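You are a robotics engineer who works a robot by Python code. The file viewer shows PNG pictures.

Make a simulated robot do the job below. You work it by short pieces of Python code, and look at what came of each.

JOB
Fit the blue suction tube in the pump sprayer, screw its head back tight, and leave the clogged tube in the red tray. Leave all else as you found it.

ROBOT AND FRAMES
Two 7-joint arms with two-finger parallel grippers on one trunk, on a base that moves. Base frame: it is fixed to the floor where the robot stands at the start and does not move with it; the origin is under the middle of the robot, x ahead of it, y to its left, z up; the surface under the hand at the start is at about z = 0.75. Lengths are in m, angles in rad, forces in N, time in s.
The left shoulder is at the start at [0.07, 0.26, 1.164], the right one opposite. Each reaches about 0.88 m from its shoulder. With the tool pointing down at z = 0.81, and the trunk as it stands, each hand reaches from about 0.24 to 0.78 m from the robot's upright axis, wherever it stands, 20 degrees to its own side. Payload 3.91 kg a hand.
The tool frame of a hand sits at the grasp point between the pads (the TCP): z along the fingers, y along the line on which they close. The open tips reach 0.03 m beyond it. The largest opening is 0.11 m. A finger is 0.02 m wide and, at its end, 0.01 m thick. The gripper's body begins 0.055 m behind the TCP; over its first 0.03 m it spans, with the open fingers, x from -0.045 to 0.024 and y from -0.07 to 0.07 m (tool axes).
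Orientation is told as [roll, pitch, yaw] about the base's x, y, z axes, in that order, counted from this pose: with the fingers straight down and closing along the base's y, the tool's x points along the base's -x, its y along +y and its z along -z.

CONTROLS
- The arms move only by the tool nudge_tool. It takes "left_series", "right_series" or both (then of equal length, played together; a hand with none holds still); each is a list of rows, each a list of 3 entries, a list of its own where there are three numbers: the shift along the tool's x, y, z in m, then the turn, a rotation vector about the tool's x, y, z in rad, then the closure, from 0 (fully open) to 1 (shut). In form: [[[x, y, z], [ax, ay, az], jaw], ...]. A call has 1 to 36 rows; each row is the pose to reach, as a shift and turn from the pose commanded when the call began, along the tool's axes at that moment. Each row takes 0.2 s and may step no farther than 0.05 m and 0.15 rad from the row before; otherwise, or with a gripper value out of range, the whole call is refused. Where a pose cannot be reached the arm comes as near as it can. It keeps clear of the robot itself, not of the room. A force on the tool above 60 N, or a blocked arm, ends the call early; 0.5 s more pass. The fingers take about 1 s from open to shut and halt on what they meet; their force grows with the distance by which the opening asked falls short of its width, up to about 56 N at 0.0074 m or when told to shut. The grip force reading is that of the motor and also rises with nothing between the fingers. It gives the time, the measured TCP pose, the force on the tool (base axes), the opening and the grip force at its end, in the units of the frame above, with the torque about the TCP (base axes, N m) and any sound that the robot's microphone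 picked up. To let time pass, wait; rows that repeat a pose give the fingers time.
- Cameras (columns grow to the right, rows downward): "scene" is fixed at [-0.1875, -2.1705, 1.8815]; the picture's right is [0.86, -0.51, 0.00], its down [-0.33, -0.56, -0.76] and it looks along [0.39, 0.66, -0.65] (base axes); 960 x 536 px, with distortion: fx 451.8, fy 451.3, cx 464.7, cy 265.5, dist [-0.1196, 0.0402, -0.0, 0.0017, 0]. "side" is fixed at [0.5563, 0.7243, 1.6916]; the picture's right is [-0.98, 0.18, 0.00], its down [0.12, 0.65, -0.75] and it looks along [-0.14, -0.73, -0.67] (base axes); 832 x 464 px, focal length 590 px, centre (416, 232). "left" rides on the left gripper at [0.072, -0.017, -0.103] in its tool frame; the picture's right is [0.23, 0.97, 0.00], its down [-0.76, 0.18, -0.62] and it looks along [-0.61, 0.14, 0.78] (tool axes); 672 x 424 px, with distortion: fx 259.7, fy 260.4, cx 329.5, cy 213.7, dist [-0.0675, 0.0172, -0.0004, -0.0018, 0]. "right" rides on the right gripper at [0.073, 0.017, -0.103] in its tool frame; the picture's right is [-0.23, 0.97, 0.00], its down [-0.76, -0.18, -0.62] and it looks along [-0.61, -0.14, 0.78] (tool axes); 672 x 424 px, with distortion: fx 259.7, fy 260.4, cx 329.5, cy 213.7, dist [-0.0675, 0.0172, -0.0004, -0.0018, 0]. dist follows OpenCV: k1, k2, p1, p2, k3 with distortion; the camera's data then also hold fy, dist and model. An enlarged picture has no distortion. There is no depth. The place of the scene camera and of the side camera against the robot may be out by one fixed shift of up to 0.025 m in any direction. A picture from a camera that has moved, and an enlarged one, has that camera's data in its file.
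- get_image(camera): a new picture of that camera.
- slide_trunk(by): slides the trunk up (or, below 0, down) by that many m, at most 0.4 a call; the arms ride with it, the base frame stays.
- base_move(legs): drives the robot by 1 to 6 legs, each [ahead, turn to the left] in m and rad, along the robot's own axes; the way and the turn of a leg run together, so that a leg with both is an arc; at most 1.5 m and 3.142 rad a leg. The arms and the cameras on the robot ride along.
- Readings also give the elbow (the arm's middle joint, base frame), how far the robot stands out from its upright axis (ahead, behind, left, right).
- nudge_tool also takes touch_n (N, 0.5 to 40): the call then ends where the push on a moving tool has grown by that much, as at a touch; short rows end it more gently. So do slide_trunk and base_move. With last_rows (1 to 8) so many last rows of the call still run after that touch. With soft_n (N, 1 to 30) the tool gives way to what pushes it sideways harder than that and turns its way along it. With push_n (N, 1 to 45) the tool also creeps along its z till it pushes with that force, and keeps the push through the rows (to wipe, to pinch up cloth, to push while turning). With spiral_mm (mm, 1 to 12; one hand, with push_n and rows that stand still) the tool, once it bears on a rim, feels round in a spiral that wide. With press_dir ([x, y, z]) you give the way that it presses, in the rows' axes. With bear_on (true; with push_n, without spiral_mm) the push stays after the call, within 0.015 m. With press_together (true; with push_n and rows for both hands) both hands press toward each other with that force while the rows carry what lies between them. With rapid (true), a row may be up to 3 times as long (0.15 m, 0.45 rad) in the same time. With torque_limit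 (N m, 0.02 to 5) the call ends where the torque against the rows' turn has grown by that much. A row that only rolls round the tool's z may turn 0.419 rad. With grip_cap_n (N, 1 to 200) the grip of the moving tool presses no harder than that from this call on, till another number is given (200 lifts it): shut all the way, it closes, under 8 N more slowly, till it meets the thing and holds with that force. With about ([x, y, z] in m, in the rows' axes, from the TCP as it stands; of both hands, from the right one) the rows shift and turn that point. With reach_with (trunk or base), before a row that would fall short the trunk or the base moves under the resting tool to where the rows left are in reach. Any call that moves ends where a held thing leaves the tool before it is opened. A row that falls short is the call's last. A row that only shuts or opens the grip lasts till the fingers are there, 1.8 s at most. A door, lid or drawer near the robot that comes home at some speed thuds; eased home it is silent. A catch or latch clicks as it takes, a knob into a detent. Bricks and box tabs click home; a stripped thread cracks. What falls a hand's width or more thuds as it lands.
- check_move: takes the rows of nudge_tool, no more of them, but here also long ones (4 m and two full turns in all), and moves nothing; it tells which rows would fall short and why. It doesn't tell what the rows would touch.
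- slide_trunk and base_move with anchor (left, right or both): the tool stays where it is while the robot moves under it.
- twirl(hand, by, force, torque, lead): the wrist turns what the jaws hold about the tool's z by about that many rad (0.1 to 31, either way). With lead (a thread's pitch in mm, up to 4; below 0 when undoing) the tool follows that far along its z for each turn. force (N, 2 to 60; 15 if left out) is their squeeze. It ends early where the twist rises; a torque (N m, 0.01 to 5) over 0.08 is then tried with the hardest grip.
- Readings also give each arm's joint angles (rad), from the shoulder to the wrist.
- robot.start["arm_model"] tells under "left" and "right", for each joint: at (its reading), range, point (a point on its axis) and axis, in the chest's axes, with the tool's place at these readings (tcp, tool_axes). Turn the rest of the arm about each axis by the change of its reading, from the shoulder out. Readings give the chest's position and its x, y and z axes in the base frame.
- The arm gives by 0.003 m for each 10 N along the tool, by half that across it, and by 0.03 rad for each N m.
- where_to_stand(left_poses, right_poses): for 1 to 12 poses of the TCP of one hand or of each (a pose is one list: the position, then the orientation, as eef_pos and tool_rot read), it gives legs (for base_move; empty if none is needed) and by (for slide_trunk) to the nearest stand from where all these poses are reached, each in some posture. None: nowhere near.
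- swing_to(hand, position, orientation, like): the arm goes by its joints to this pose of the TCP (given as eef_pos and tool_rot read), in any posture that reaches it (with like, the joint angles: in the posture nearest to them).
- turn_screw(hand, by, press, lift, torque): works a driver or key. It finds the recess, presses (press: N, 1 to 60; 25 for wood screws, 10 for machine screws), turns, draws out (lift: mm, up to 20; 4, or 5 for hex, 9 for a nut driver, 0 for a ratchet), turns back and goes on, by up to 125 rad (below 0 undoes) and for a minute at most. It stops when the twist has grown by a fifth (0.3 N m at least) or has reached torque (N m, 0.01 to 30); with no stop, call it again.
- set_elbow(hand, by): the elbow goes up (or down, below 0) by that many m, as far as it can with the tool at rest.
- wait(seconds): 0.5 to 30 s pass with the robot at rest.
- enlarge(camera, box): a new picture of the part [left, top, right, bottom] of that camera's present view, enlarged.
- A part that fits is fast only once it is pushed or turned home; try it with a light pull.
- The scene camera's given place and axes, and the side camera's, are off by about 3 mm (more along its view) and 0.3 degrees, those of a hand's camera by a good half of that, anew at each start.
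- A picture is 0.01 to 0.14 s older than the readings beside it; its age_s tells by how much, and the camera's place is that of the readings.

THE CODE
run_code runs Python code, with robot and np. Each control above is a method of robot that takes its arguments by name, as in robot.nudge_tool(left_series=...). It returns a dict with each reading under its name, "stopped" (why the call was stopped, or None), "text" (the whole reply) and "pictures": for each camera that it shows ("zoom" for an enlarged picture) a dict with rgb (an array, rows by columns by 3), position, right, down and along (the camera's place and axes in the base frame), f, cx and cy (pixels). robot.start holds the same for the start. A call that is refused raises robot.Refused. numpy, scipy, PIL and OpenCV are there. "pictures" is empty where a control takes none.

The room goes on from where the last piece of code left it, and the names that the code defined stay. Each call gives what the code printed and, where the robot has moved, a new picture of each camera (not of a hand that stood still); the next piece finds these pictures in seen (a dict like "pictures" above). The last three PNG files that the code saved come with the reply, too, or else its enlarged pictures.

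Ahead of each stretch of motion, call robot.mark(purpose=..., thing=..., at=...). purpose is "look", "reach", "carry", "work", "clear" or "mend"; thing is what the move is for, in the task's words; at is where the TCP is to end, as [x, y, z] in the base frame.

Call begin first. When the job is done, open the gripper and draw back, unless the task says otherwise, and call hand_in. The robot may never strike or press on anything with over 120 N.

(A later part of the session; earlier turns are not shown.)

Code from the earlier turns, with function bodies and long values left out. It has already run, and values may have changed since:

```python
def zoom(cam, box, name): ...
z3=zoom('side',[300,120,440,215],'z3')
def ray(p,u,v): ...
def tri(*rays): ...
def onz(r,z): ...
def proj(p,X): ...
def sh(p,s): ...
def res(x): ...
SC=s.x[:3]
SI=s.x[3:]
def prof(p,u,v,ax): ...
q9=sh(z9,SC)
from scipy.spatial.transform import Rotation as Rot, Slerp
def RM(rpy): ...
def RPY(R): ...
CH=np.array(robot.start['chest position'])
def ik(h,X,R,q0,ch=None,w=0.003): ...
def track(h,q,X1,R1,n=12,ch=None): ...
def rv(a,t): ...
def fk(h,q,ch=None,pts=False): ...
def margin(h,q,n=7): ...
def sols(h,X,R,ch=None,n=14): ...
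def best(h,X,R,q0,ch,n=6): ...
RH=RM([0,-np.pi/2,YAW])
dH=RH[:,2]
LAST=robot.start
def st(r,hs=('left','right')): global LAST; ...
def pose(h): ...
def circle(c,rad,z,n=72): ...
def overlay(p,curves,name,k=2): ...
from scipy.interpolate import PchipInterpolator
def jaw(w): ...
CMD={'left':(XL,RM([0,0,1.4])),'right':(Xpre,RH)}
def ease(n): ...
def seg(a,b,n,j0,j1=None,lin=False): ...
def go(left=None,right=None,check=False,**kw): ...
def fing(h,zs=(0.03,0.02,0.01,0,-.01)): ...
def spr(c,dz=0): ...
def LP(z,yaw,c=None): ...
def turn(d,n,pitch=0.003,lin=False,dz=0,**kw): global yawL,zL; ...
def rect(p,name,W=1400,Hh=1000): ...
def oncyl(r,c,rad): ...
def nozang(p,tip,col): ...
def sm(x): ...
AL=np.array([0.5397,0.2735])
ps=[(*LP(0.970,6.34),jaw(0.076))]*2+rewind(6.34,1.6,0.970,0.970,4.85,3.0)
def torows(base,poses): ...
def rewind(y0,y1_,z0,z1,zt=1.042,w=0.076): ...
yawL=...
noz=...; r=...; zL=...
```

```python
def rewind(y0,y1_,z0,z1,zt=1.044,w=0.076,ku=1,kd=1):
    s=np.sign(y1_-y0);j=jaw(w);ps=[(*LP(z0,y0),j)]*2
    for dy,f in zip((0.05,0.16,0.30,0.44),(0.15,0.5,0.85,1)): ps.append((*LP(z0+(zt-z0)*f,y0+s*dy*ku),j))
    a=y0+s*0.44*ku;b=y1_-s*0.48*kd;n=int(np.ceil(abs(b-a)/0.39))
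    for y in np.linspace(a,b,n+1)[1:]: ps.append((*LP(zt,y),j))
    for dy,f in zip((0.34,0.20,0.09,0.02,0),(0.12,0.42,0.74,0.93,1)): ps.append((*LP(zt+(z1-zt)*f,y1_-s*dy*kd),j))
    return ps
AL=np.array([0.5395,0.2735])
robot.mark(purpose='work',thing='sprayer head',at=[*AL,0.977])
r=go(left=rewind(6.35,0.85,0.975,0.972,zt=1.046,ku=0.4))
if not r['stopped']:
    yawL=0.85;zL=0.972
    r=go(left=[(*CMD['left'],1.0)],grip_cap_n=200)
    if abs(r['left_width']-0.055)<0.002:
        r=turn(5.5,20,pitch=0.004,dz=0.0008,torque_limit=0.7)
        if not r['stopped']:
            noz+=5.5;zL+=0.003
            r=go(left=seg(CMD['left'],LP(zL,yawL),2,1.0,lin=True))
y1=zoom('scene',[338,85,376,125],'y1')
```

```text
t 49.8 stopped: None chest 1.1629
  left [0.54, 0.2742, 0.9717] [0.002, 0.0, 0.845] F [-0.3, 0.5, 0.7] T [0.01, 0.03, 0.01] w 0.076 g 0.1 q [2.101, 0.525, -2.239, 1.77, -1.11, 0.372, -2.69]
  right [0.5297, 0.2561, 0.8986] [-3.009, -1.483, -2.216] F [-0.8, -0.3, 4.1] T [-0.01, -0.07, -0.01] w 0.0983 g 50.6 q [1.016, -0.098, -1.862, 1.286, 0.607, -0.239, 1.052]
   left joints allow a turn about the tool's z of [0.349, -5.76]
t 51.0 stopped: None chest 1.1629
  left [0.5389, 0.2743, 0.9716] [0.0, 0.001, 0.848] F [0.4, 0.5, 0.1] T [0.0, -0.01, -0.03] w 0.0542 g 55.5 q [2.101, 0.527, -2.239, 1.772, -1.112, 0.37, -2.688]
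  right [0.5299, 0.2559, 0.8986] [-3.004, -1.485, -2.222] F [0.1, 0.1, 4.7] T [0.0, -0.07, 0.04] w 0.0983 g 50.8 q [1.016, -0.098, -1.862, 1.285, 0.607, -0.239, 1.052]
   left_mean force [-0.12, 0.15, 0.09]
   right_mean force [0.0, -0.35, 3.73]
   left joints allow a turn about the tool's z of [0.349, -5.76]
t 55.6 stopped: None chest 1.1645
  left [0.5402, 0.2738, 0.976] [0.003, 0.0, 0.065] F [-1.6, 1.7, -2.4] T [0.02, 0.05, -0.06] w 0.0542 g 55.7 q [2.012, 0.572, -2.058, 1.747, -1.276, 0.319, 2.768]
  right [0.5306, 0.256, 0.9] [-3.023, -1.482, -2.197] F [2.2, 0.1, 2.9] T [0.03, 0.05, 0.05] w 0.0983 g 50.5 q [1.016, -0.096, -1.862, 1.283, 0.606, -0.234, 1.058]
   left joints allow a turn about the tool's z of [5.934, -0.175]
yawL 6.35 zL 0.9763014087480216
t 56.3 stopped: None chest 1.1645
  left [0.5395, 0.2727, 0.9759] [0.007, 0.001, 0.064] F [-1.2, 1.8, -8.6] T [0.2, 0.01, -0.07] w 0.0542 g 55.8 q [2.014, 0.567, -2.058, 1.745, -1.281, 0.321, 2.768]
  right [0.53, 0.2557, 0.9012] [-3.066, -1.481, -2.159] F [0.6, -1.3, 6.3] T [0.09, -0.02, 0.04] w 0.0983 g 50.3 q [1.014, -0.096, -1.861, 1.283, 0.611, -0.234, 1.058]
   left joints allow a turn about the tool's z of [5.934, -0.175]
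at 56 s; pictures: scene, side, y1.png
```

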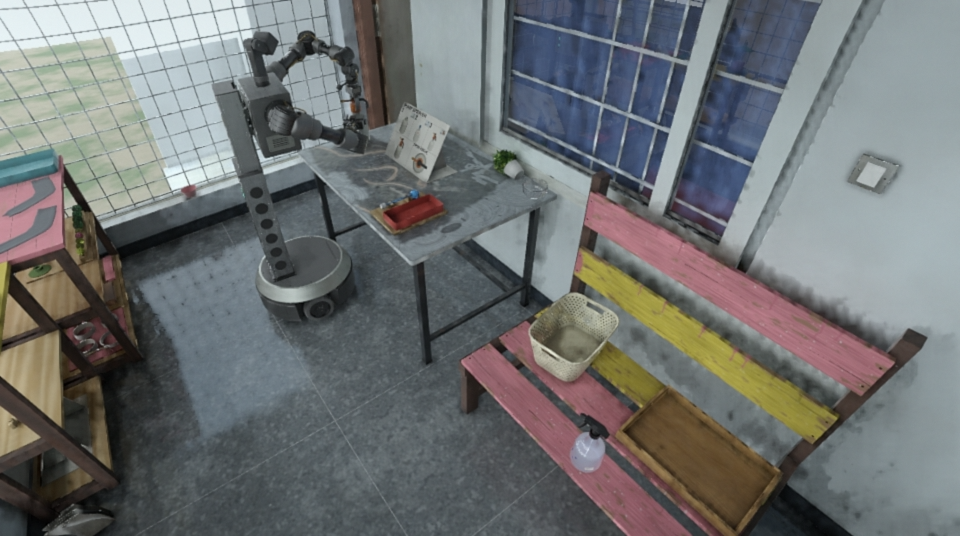

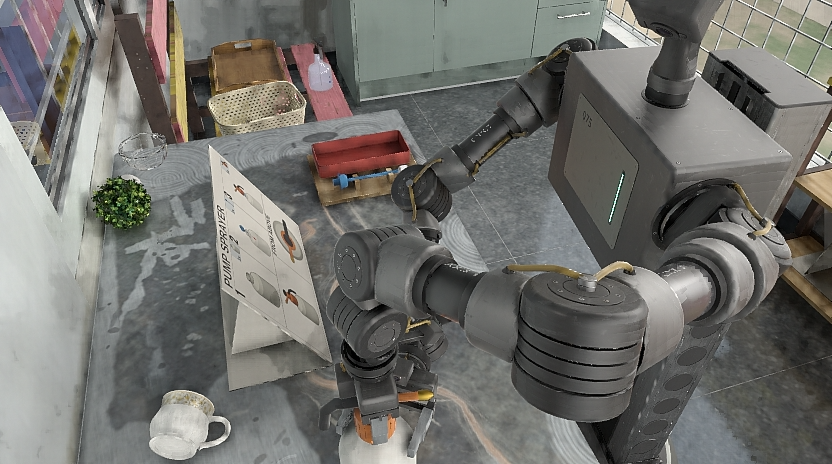

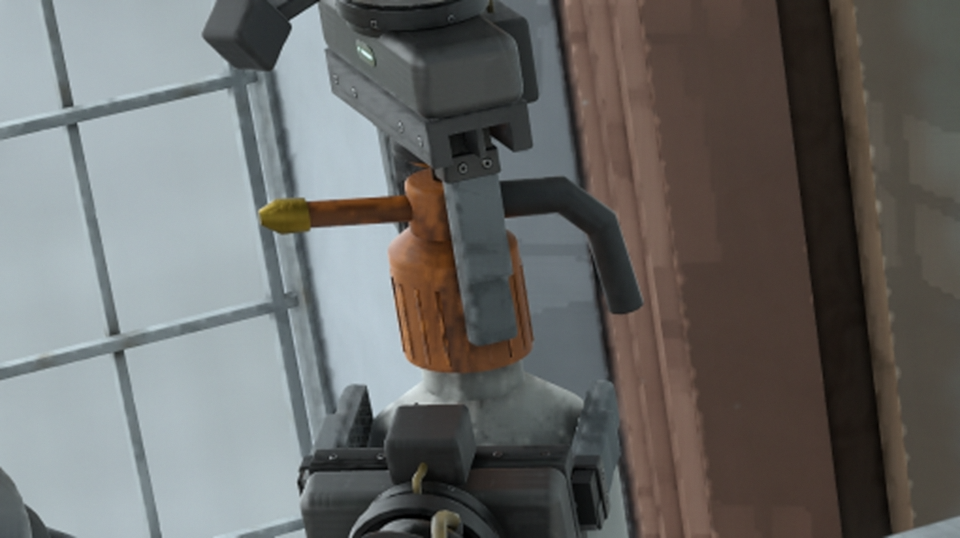

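```python
robot.mark(purpose='work',thing='sprayer head',at=[*AL,0.983])
r=go(left=rewind(6.35,0.72,0.978,0.977,zt=1.050,kd=0.3))
if not r['stopped']:
    yawL=0.72;zL=0.977
    r=go(left=[(*CMD['left'],1.0)],grip_cap_n=200)
    if abs(r['left_width']-0.055)<0.002:
        r=turn(5.65,20,pitch=0.004,dz=0.0008,torque_limit=0.7)
        if not r['stopped']:
            noz+=5.65;zL+=0.003
            r=go(left=seg(CMD['left'],LP(zL,yawL),2,1.0,lin=True))
y1=zoom('scene',[338,85,376,125],'y1')
```

```text
t 61.5 stopped: None chest 1.1646
  left [0.5391, 0.2725, 0.9771] [0.004, 0.001, 0.722] F [0.5, 0.2, -0.7] T [-0.01, -0.01, -0.02] w 0.076 g 0.0 q [2.126, 0.515, -2.269, 1.772, -1.086, 0.391, -2.806]
  right [0.5288, 0.2571, 0.8995] [-2.992, -1.485, -2.232] F [-0.2, -0.4, 3.9] T [-0.05, -0.14, 0.04] w 0.0982 g 50.0 q [1.014, -0.098, -1.862, 1.283, 0.609, -0.236, 1.052]
   left joints allow a turn about the tool's z of [0.175, -5.76]
t 62.5 stopped: None chest 1.1646
  left [0.539, 0.2728, 0.9773] [0.003, -0.001, 0.726] F [-2.0, 1.5, 0.2] T [0.0, 0.05, 0.04] w 0.0545 g 55.6 q [2.126, 0.513, -2.271, 1.77, -1.087, 0.393, -2.806]
  right [0.5292, 0.2568, 0.8997] [-3.012, -1.485, -2.214] F [1.4, -0.2, 4.8] T [-0.01, -0.09, -0.04] w 0.0982 g 49.8 q [1.014, -0.098, -1.862, 1.281, 0.609, -0.236, 1.054]
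   left_mean force [-0.7, 0.65, 0.09]
   right_mean force [0.81, -0.3, 3.95]
   left joints allow a turn about the tool's z of [0.175, -5.76]
t 66.9 stopped: None chest 1.1631
  left [0.5397, 0.2734, 0.9819] [0.001, 0.0, 0.09] F [0.1, 0.2, -1.2] T [0.01, -0.02, -0.03] w 0.0543 g 54.9 q [2.032, 0.569, -2.066, 1.745, -1.274, 0.337, 2.793]
  right [0.529, 0.2569, 0.8996] [-2.993, -1.482, -2.23] F [0.2, 0.6, 4.3] T [-0.05, -0.15, -0.02] w 0.0981 g 49.0 q [1.016, -0.098, -1.862, 1.285, 0.609, -0.237, 1.052]
   left joints allow a turn about the tool's z of [5.934, -0.175]
yawL 6.37 zL 0.9813969017138768
t 67.7 stopped: None chest 1.1631
  left [0.5385, 0.2732, 0.9847] [0.002, 0.002, 0.087] F [-0.4, 0.1, -0.6] T [-0.03, -0.01, 0.03] w 0.0543 g 55.5 q [2.037, 0.567, -2.063, 1.745, -1.279, 0.342, 2.787]
  right [0.529, 0.2569, 0.8996] [-2.993, -1.482, -2.23] F [-0.3, -0.7, 3.7] T [-0.05, -0.14, -0.02] w 0.0981 g 49.3 q [1.016, -0.098, -1.862, 1.285, 0.609, -0.237, 1.052]
   left joints allow a turn about the tool's z of [5.934, -0.175]
at 68 s; pictures: scene, right, left, side, y1.png
```

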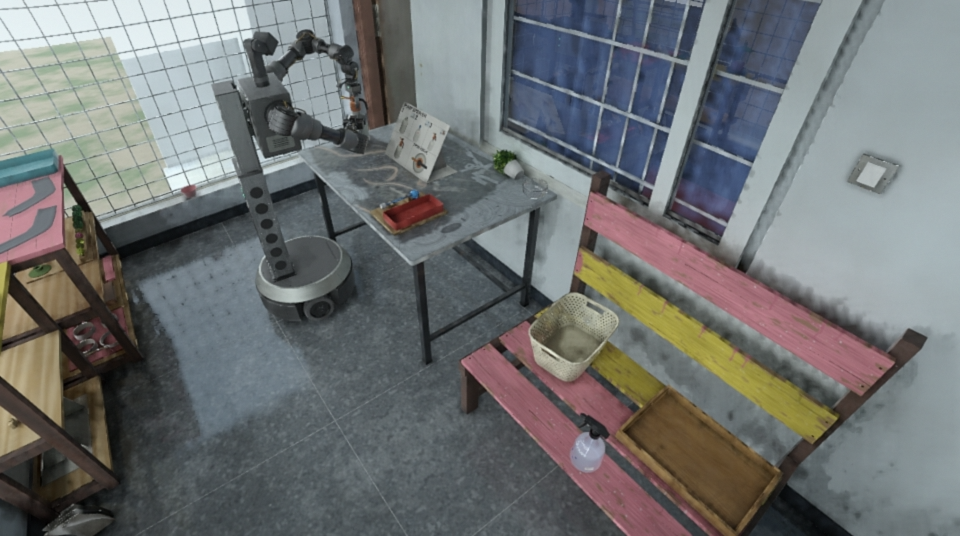

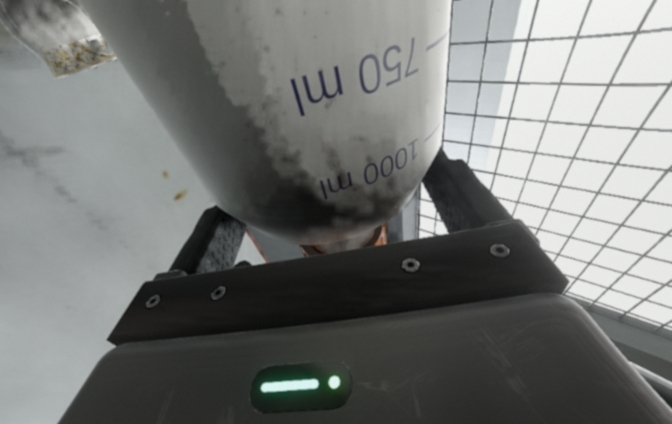

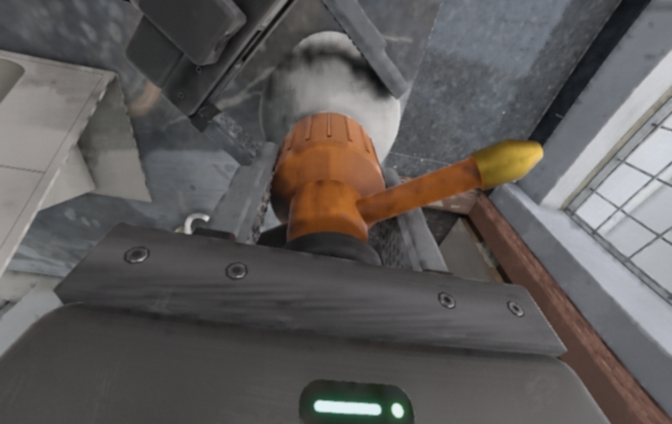

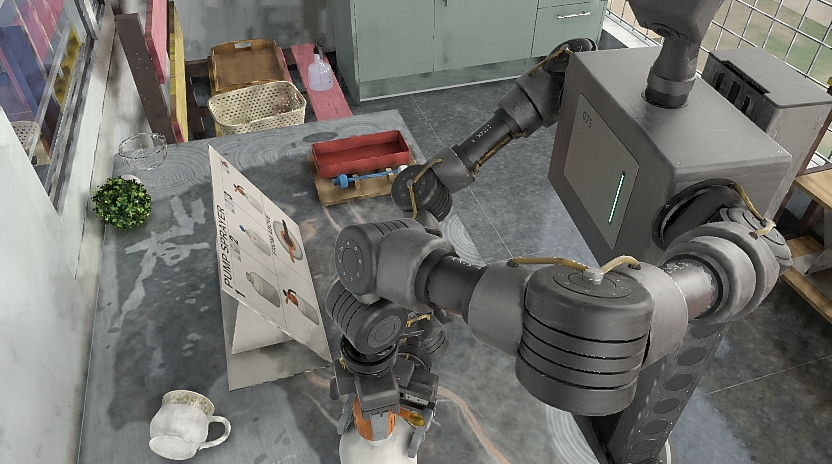

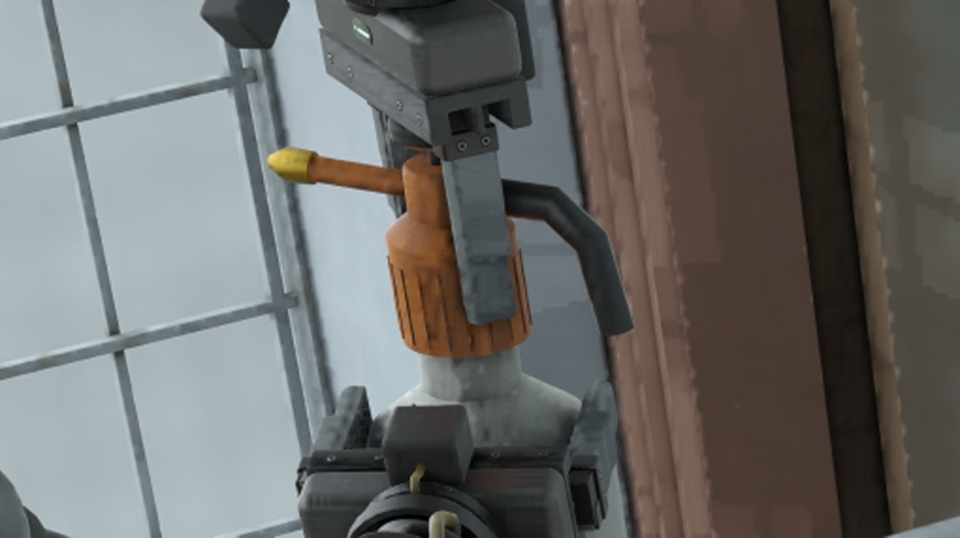

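```python
HEAD_REF=seen['left']['rgb'].copy()
qn=np.array(LAST['left_joint angles'])
for P in ([0.43,0.46,1.04],[0.45,0.45,1.04],[0.42,0.42,1.04],[0.46,0.5,1.04]):
    print(P,best('left',np.array(P),RM([0,0,yawL]),qn,CH))
    c=dict(seen['left']);c['position']=c['position']+np.array(P)-pose('left')[0];print('  neck px',proj(c,np.r_[AL,0.95]))
PARK=(np.array([0.44,0.45,1.04]),RM([0,0,yawL]))
def spline(wps,n,js=None,ts=None):
    P=np.array([w[0] for w in wps]);Rs=Rot.from_matrix([w[1] for w in wps])
    if ts is None:
        d=np.maximum(np.linalg.norm(np.diff(P,axis=0),axis=1)/0.05,(Rs[:-1].inv()*Rs[1:]).magnitude()/0.15);ts=np.r_[0,np.cumsum(d)]
    ts=np.array(ts,float)/ts[-1];f=PchipInterpolator(ts,P);sl=Slerp(ts,Rs)
    return [(f(t),sl(t).as_matrix(),float(np.interp(t,ts,js))) for t in np.clip(ease(n),0,1)]
ps=spline([CMD['left'],LP(1.03,yawL),(np.r_[AL+[-0.015,0.027],1.048],PARK[1]),PARK],12,[1]*4,ts=[0,2,3,7.5])
go(left=ps,check=True)
```

```text
[0.43, 0.46, 1.04] (array([ 2.53,  1.  , -2.46,  1.98, -1.36,  0.41,  2.46]), np.float64(0.1), np.float64(0.0))
  neck px [ 94.7602 185.7595]
[0.45, 0.45, 1.04] (array([ 2.48,  0.95, -2.44,  1.93, -1.34,  0.42,  2.47]), np.float64(0.13), np.float64(0.0))
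  neck px [101.8336 170.0406]
[0.42, 0.42, 1.04] (array([ 2.52,  0.96, -2.42,  2.1 , -1.32,  0.42,  2.63]), np.float64(0.15), np.float64(0.0))
  neck px [141.8505 205.0541]
[0.46, 0.5, 1.04] (array([ 2.48,  0.98, -2.48,  1.77, -1.38,  0.42,  2.26]), np.float64(0.08), np.float64(0.0))
  neck px [ 33.7229 143.4769]
every row is in reach
at 68 s; pictures: scene, side
```

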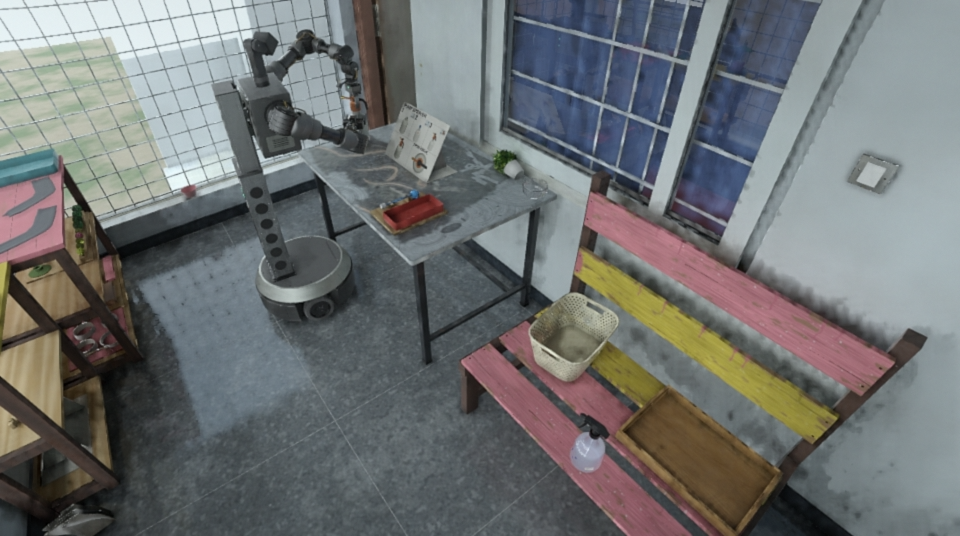

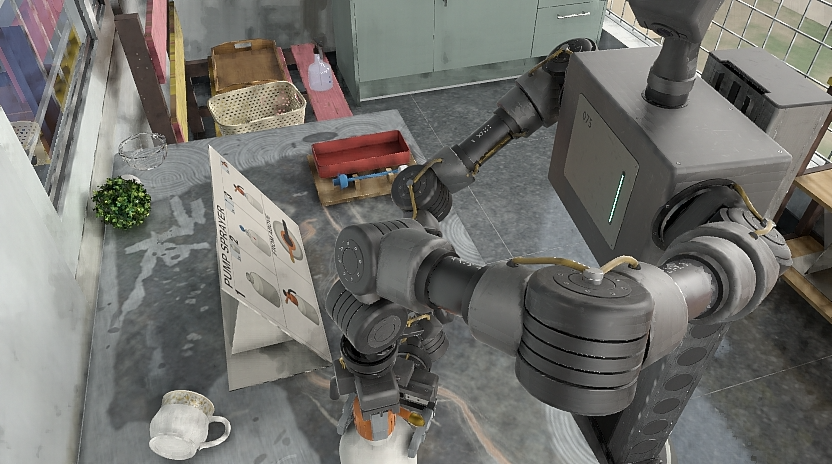

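```python
robot.mark(purpose='carry',thing='sprayer head',at=list(PARK[0]))
r=go(left=ps)
y1=zoom('scene',[340,95,372,125],'y1')
y2=zoom('side',[330,385,440,464],'y2')
y3=zoom('left',[40,110,190,240],'y3')
```

```text
t 70.4 stopped: None chest 1.1633
  left [0.439, 0.4517, 1.0395] [0.0, 0.002, 0.087] F [0.7, 0.2, -0.9] T [-0.04, -0.01, 0.01] w 0.0543 g 55.5 q [2.464, 0.993, -2.37, 1.963, -1.4, 0.405, 2.473]
  right [0.5288, 0.2571, 0.8996] [-2.997, -1.482, -2.228] F [-0.7, 0.1, 4.4] T [-0.08, -0.11, -0.05] w 0.0981 g 49.9 q [1.016, -0.098, -1.862, 1.285, 0.609, -0.237, 1.052]
   left joints allow a turn about the tool's z of [5.411, -0.524]
at 70 s; pictures: scene, left, side, y1.png, y2.png, y3.png
```

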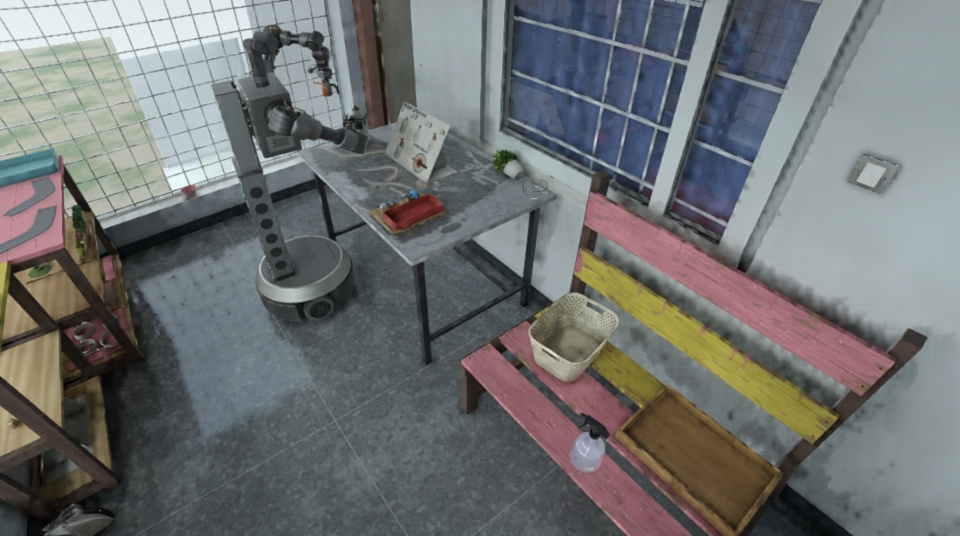

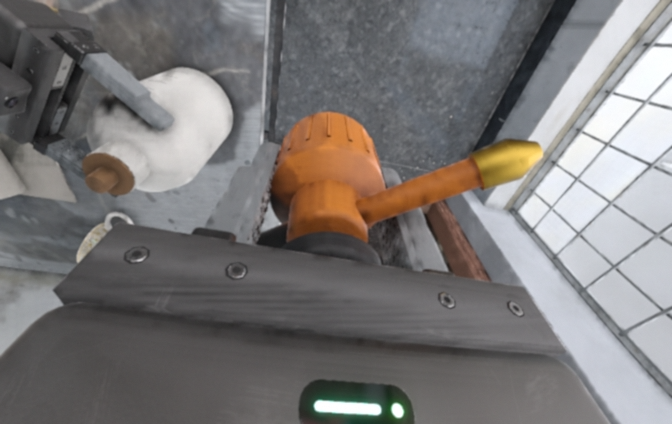

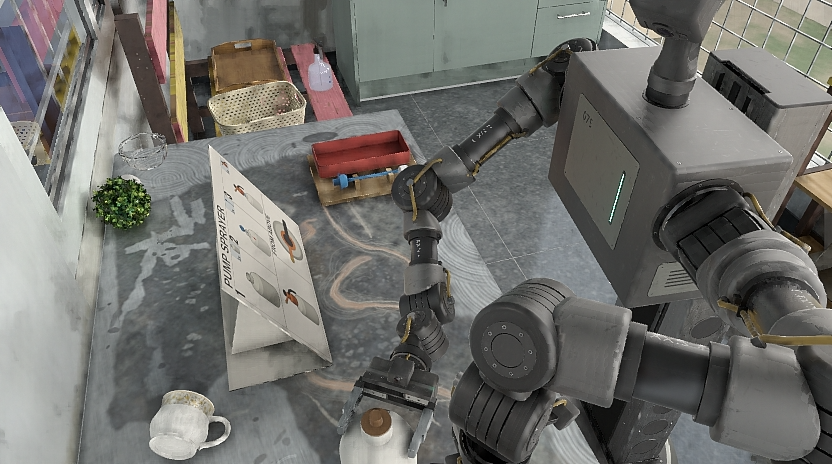

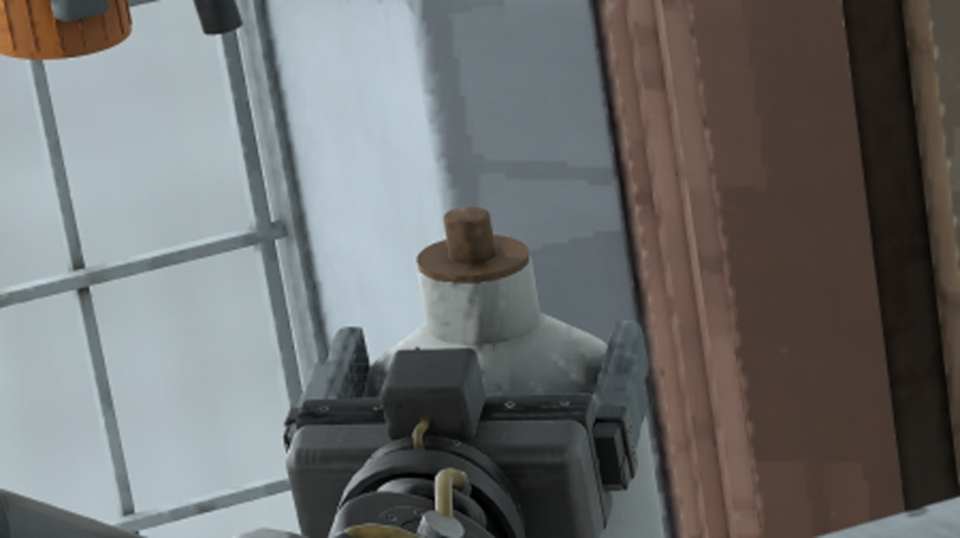

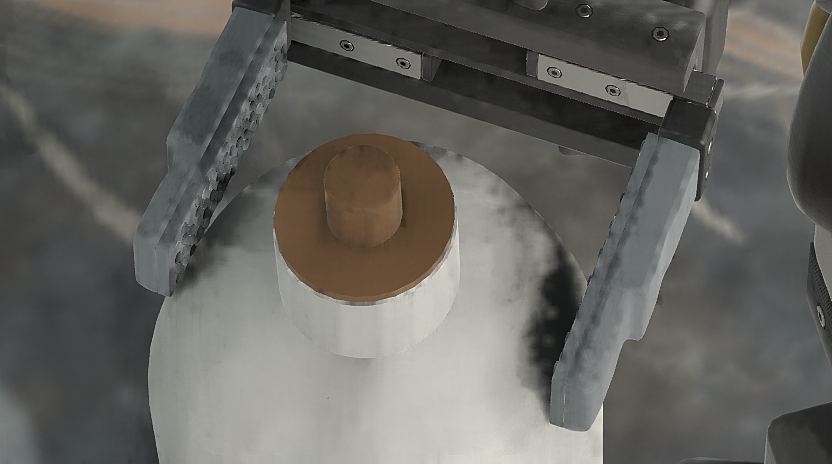

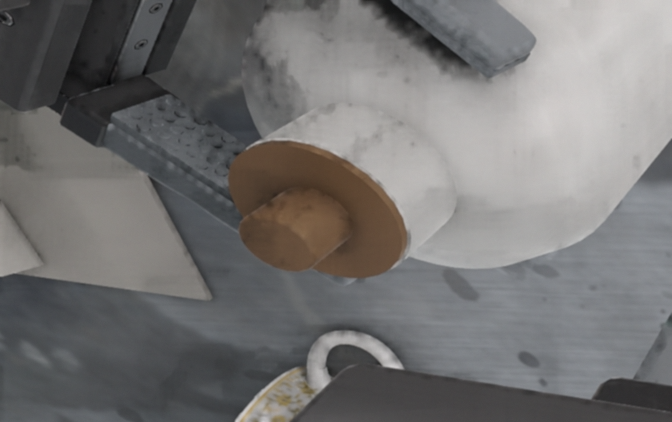

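```python
OLD=(y1,y2,y3)
a,b=sh(y1,SC),sh(y2,SI)
print('stub top',tri(ray(a,466.5,215),ray(b,362,177),ray(y3,277,242)))
print('flange top',tri(ray(a,472.5,256),ray(b,364.5,215),ray(y3,316,212)))
print(prof(a,466.5,215,AL),prof(a,472.5,256,AL),prof(b,362,177,AL),prof(b,364.5,215,AL),prof(y3,277,242,AL),prof(y3,316,212,AL))
cs=[circle(AL,0.009,0.9615,24),circle(AL,0.0213,0.9435,48),fing('right')]
overlay(a,cs,'y1',1);overlay(b,cs,'y2',1);overlay(y3,cs,'y3',1)
print(pose('right'))
```

```text
stub top (array([0.5394, 0.2711, 0.9578]), [0.0027, 0.0012, 0.0018])
flange top (array([0.5393, 0.2712, 0.9418]), [0.0026, 0.0012, 0.0019])
(0.0029, 0.9584) (0.0026, 0.9424) (0.001, 0.9605) (0.0008, 0.9439) (0.0031, 0.9573) (0.0034, 0.9416)
(array([0.5288, 0.2571, 0.8996]), array([[ 0.0542, -0.8711,  0.4881],
       [ 0.0702,  0.4909,  0.8684],
       [-0.9961, -0.0128,  0.0878]]))
at 70 s; pictures: y1.png, y2.png, y3.png
```

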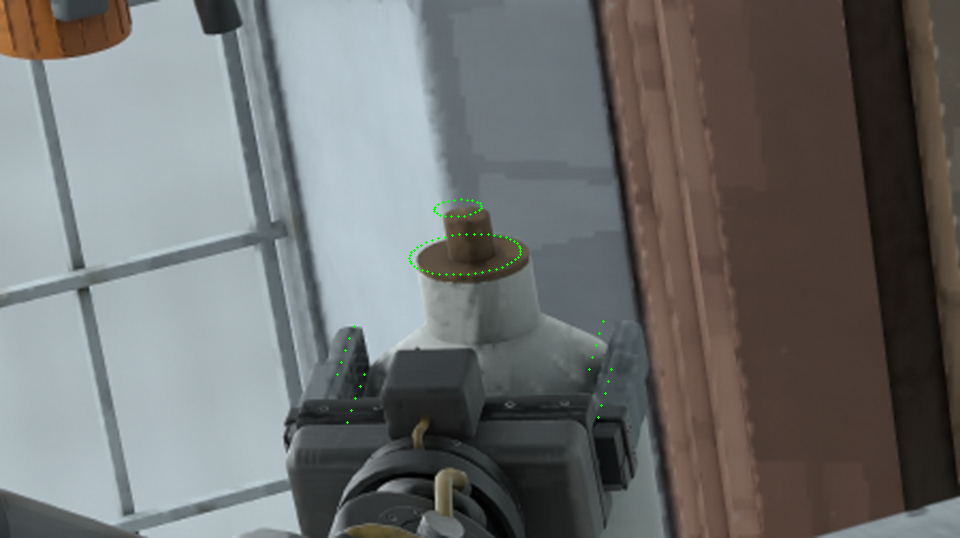

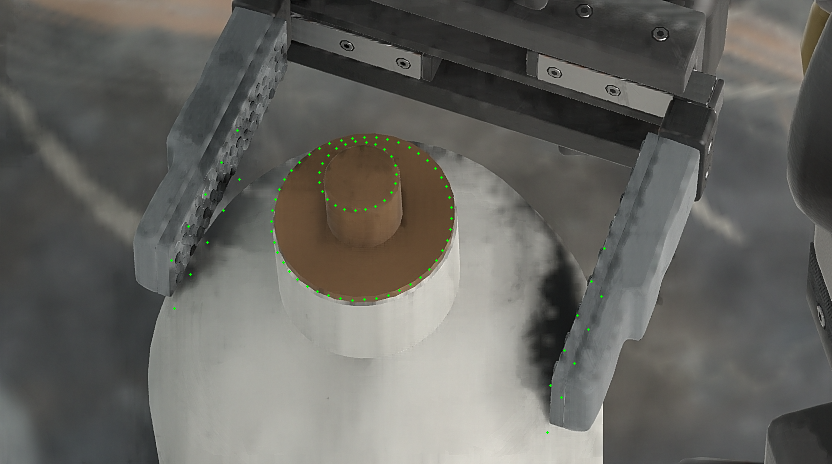

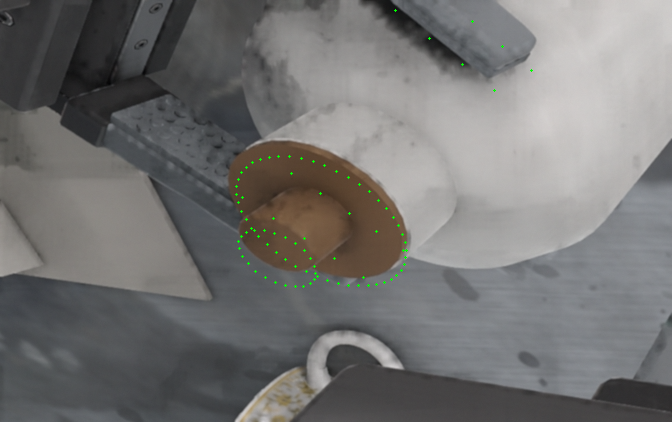

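```python
AR=np.array([0.5388,0.2730]);OFF=0.018
def RP(z,c=None): return (np.r_[AR if c is None else c,z]-OFF*dH,RH)
Xc,Rc=pose('right');CMD['right']=(Xc-[0,0,0.001],Rc)
robot.mark(purpose='reach',thing='clogged tube',at=list(RP(0.9545)[0]))
ps=[(*CMD['right'],0.0)]*2+spline([CMD['right'],RP(0.93),RP(0.9545)],6,[0,jaw(0.1),jaw(0.06)])
r=go(right=ps)
print(pose('right')[0]-CMD['right'][0],Rot.from_matrix(pose('right')[1]@RH.T).as_rotvec())
y1=zoom('right',[240,110,440,240],'y1');overlay(y1,[circle(AR,0.009,0.958,24),circle(AR,0.0213,0.942,48),circle(AR,0.047,0.9),fing('right')],'y1')
y2=zoom('side',[330,375,440,455],'y2')
```

```text
t 73.5 stopped: None chest 1.1626
  left [0.4395, 0.4499, 1.0397] [0.002, 0.002, 0.087] F [-0.3, -0.3, -0.9] T [-0.01, -0.02, 0.03] w 0.0543 g 54.7 q [2.466, 0.991, -2.37, 1.962, -1.401, 0.408, 2.473]
  right [0.5296, 0.2565, 0.9536] [0.463, -1.562, 0.587] F [0.4, 0.6, 0.0] T [0.01, 0.0, 0.02] w 0.0597 g 0.0 q [1.148, -0.056, -1.787, 1.478, 0.428, -0.445, 1.129]
   right joints allow a turn about the tool's z of [2.618, -4.712]
[-0.0002 -0.0009 -0.0009] [-0.0049  0.0073 -0.    ]
at 73 s; pictures: scene, right, side, y1.png, y2.png
```

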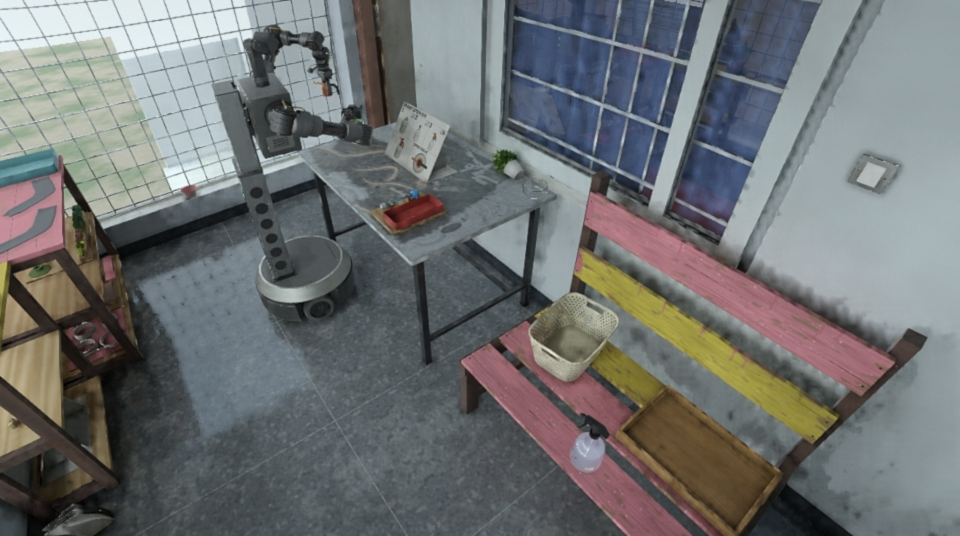

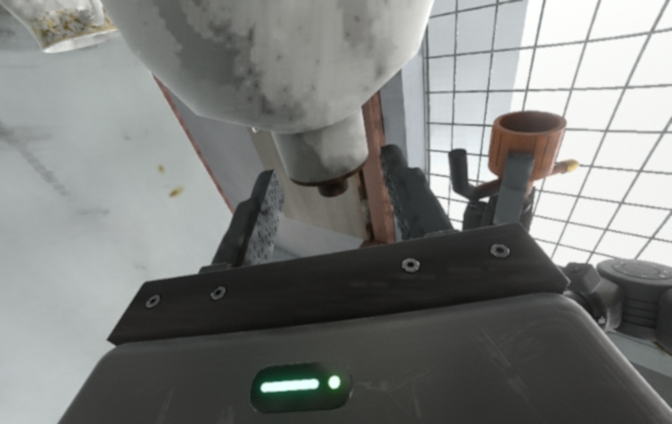

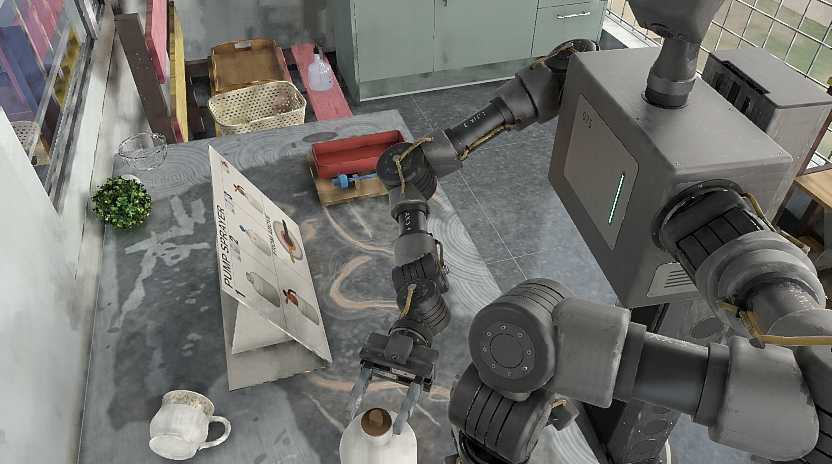

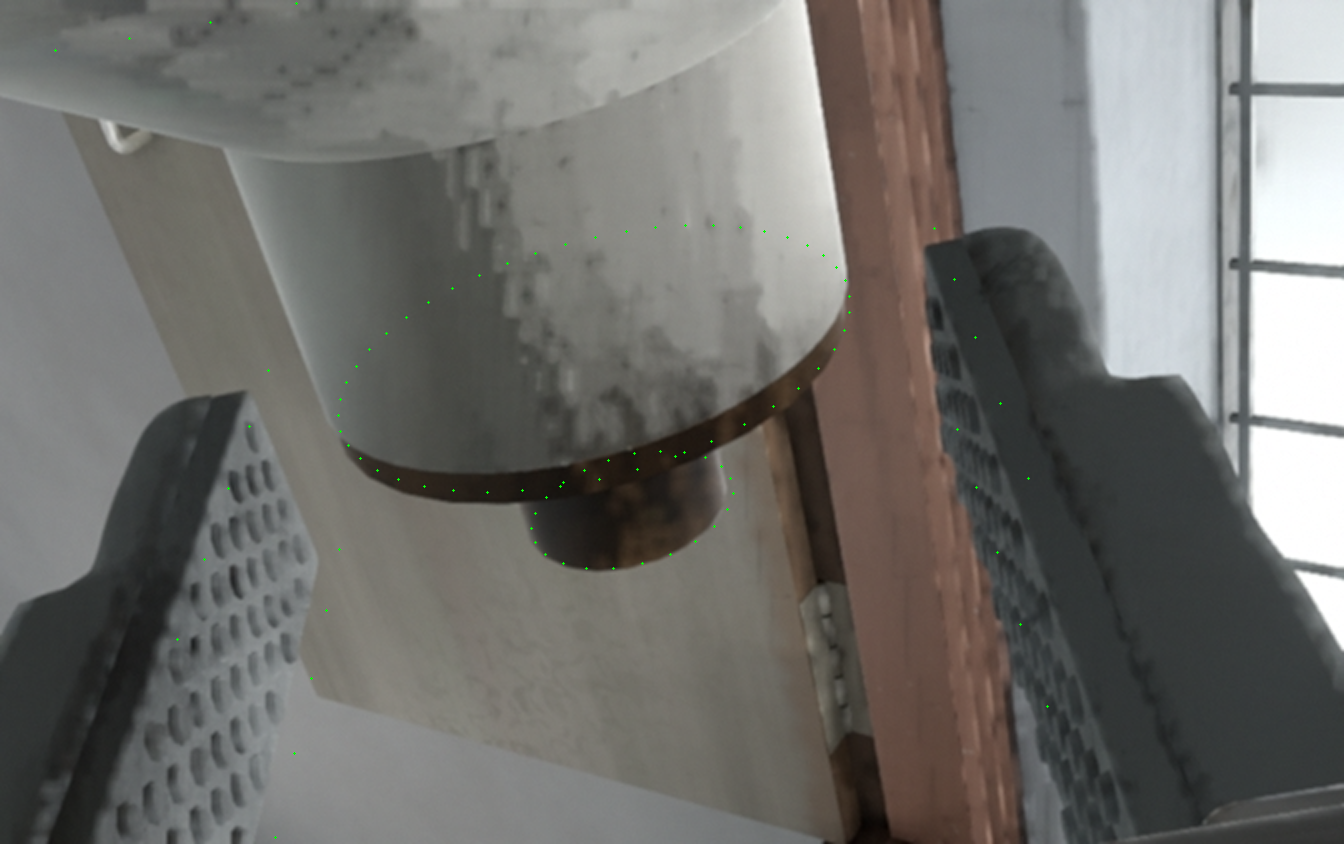

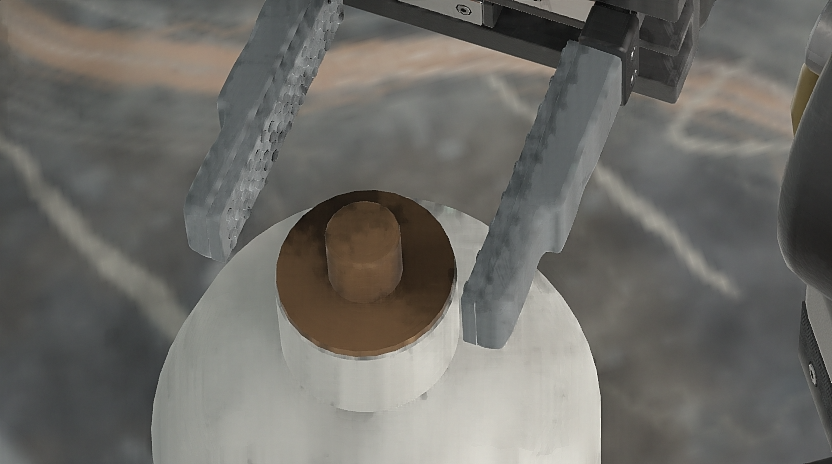

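```python
OLDR=y1
r=go(right=[(*CMD['right'],1.0)],grip_cap_n=35)
robot.mark(purpose='work',thing='clogged tube',at=list(RP(1.16)[0]))
r=go(right=seg(CMD['right'],RP(0.9745),4,1.0))
```

```text
t 75.7 stopped: None chest 1.1627
  left [0.4394, 0.4498, 1.0397] [0.002, 0.002, 0.087] F [0.0, -0.1, -0.8] T [-0.02, -0.02, 0.01] w 0.0543 g 55.5 q [2.466, 0.991, -2.37, 1.962, -1.401, 0.408, 2.473]
  right [0.5294, 0.2565, 0.9539] [0.684, -1.566, 0.361] F [-0.5, -0.1, 0.7] T [0.01, 0.02, 0.0] w 0.0164 g 33.1 q [1.145, -0.056, -1.785, 1.477, 0.429, -0.443, 1.126]
   left_mean force [-0.03, 0.06, -0.79]
   right_mean force [0.04, 0.07, 0.2]
   right joints allow a turn about the tool's z of [2.618, -4.712]
t 77.1 stopped: None chest 1.1627
  left [0.4396, 0.4498, 1.0396] [0.002, 0.002, 0.087] F [-0.8, -0.4, -1.4] T [-0.01, 0.06, 0.01] w 0.0543 g 55.4 q [2.466, 0.991, -2.37, 1.962, -1.401, 0.408, 2.473]
  right [0.5313, 0.2569, 0.9747] [0.644, -1.564, 0.404] F [-0.3, 0.3, -0.6] T [0.02, 0.02, 0.05] w 0.0164 g 32.9 q [1.173, -0.049, -1.754, 1.515, 0.391, -0.475, 1.138]
   right joints allow a turn about the tool's z of [2.443, -4.887]
at 77 s; pictures: scene, right, side
```

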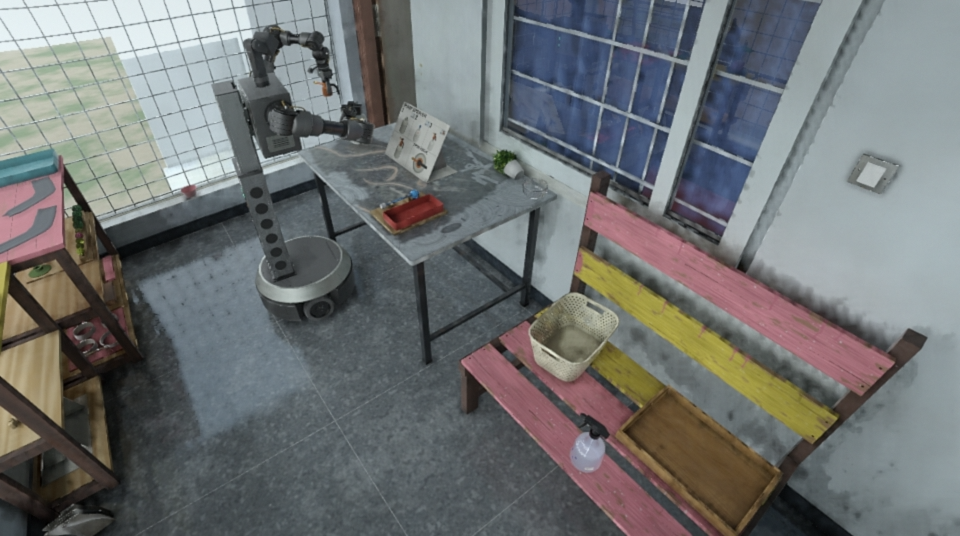

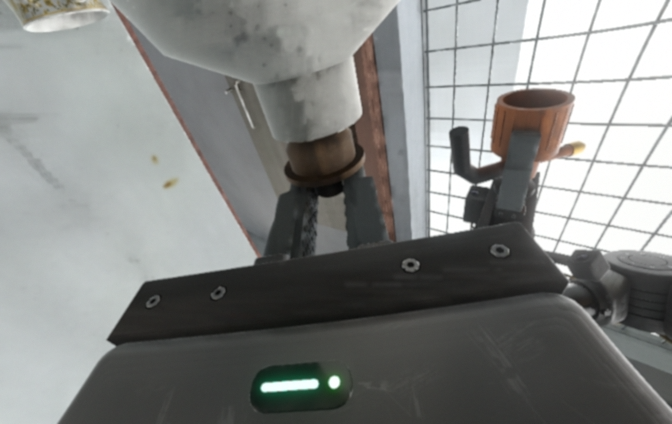

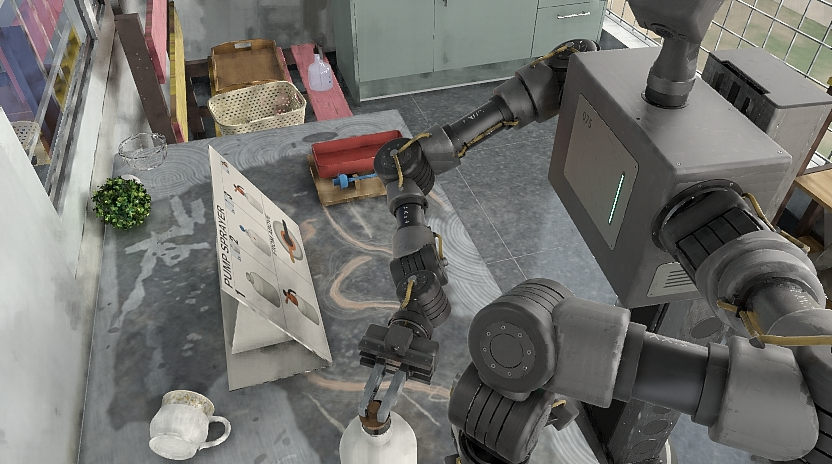

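```python
r=go(right=seg(CMD['right'],RP(1.16),11,1.0))
y1=zoom('left',[0,60,230,290],'y1')
y2=zoom('scene',[325,55,385,122],'y2')
y3=zoom('side',[320,310,440,450],'y3')
REFUP=(y1,y2,y3,pose('right'),robot.get_image(camera='right')['pictures']['right'])
q3=sh(z3,SI)
TC=np.array([tri(ray(q3,*a_),ray(q9,*b_))[0] for a_,b_ in [((612,146),(243,289)),((555,49),(355,388)),((131,120),(779,217)),((170,226),(657,128))]]);print(TC)
tc=TC.mean(0);td=(TC[2]+TC[3]-TC[0]-TC[1]);td[2]=0;td/=np.linalg.norm(td);tyaw=np.arctan2(td[1],td[0]);print(tc,tyaw)
RT=RM([0,-0.05,tyaw]);XT=np.r_[(tc+0.092*td)[:2],0.788]-OFF*RT[:,2]
wps=[CMD['right'],(np.array([0.545,0.12,1.16]),RM([0,-1.5,0.85])),(np.array([0.56,-0.3,1.05]),RM([0,-0.7,0.35])),(XT+[0,0.025,0.12],RM([0,-0.12,tyaw])),(XT+[0,0,0.05],RT)]
psT=spline(wps,27,[1]*5)
go(right=psT+seg(wps[-1],(XT,RT),3,1.0),check=True)
```

```text
t 79.6 stopped: None chest 1.1628
  left [0.4395, 0.4498, 1.0397] [0.002, 0.002, 0.087] F [0.0, -0.4, -1.1] T [0.01, 0.0, 0.01] w 0.0543 g 55.0 q [2.464, 0.991, -2.37, 1.963, -1.401, 0.407, 2.473]
  right [0.532, 0.2577, 1.1608] [0.628, -1.565, 0.418] F [-0.3, -0.1, -0.6] T [0.0, -0.02, 0.01] w 0.0164 g 32.7 q [1.491, -0.033, -1.478, 1.672, -0.054, -0.656, 1.489]
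   right joints allow a turn about the tool's z of [2.269, -2.967]
[[ 0.3388 -0.5906  0.8012]
 [ 0.3527 -0.6948  0.8004]
 [ 0.596  -0.6656  0.8002]
 [ 0.5815 -0.5597  0.8008]]
[ 0.4673 -0.6277  0.8006] 0.12316882761841703
every row is in reach
at 80 s; pictures: scene, right, side, y1.png, y2.png, y3.png
```

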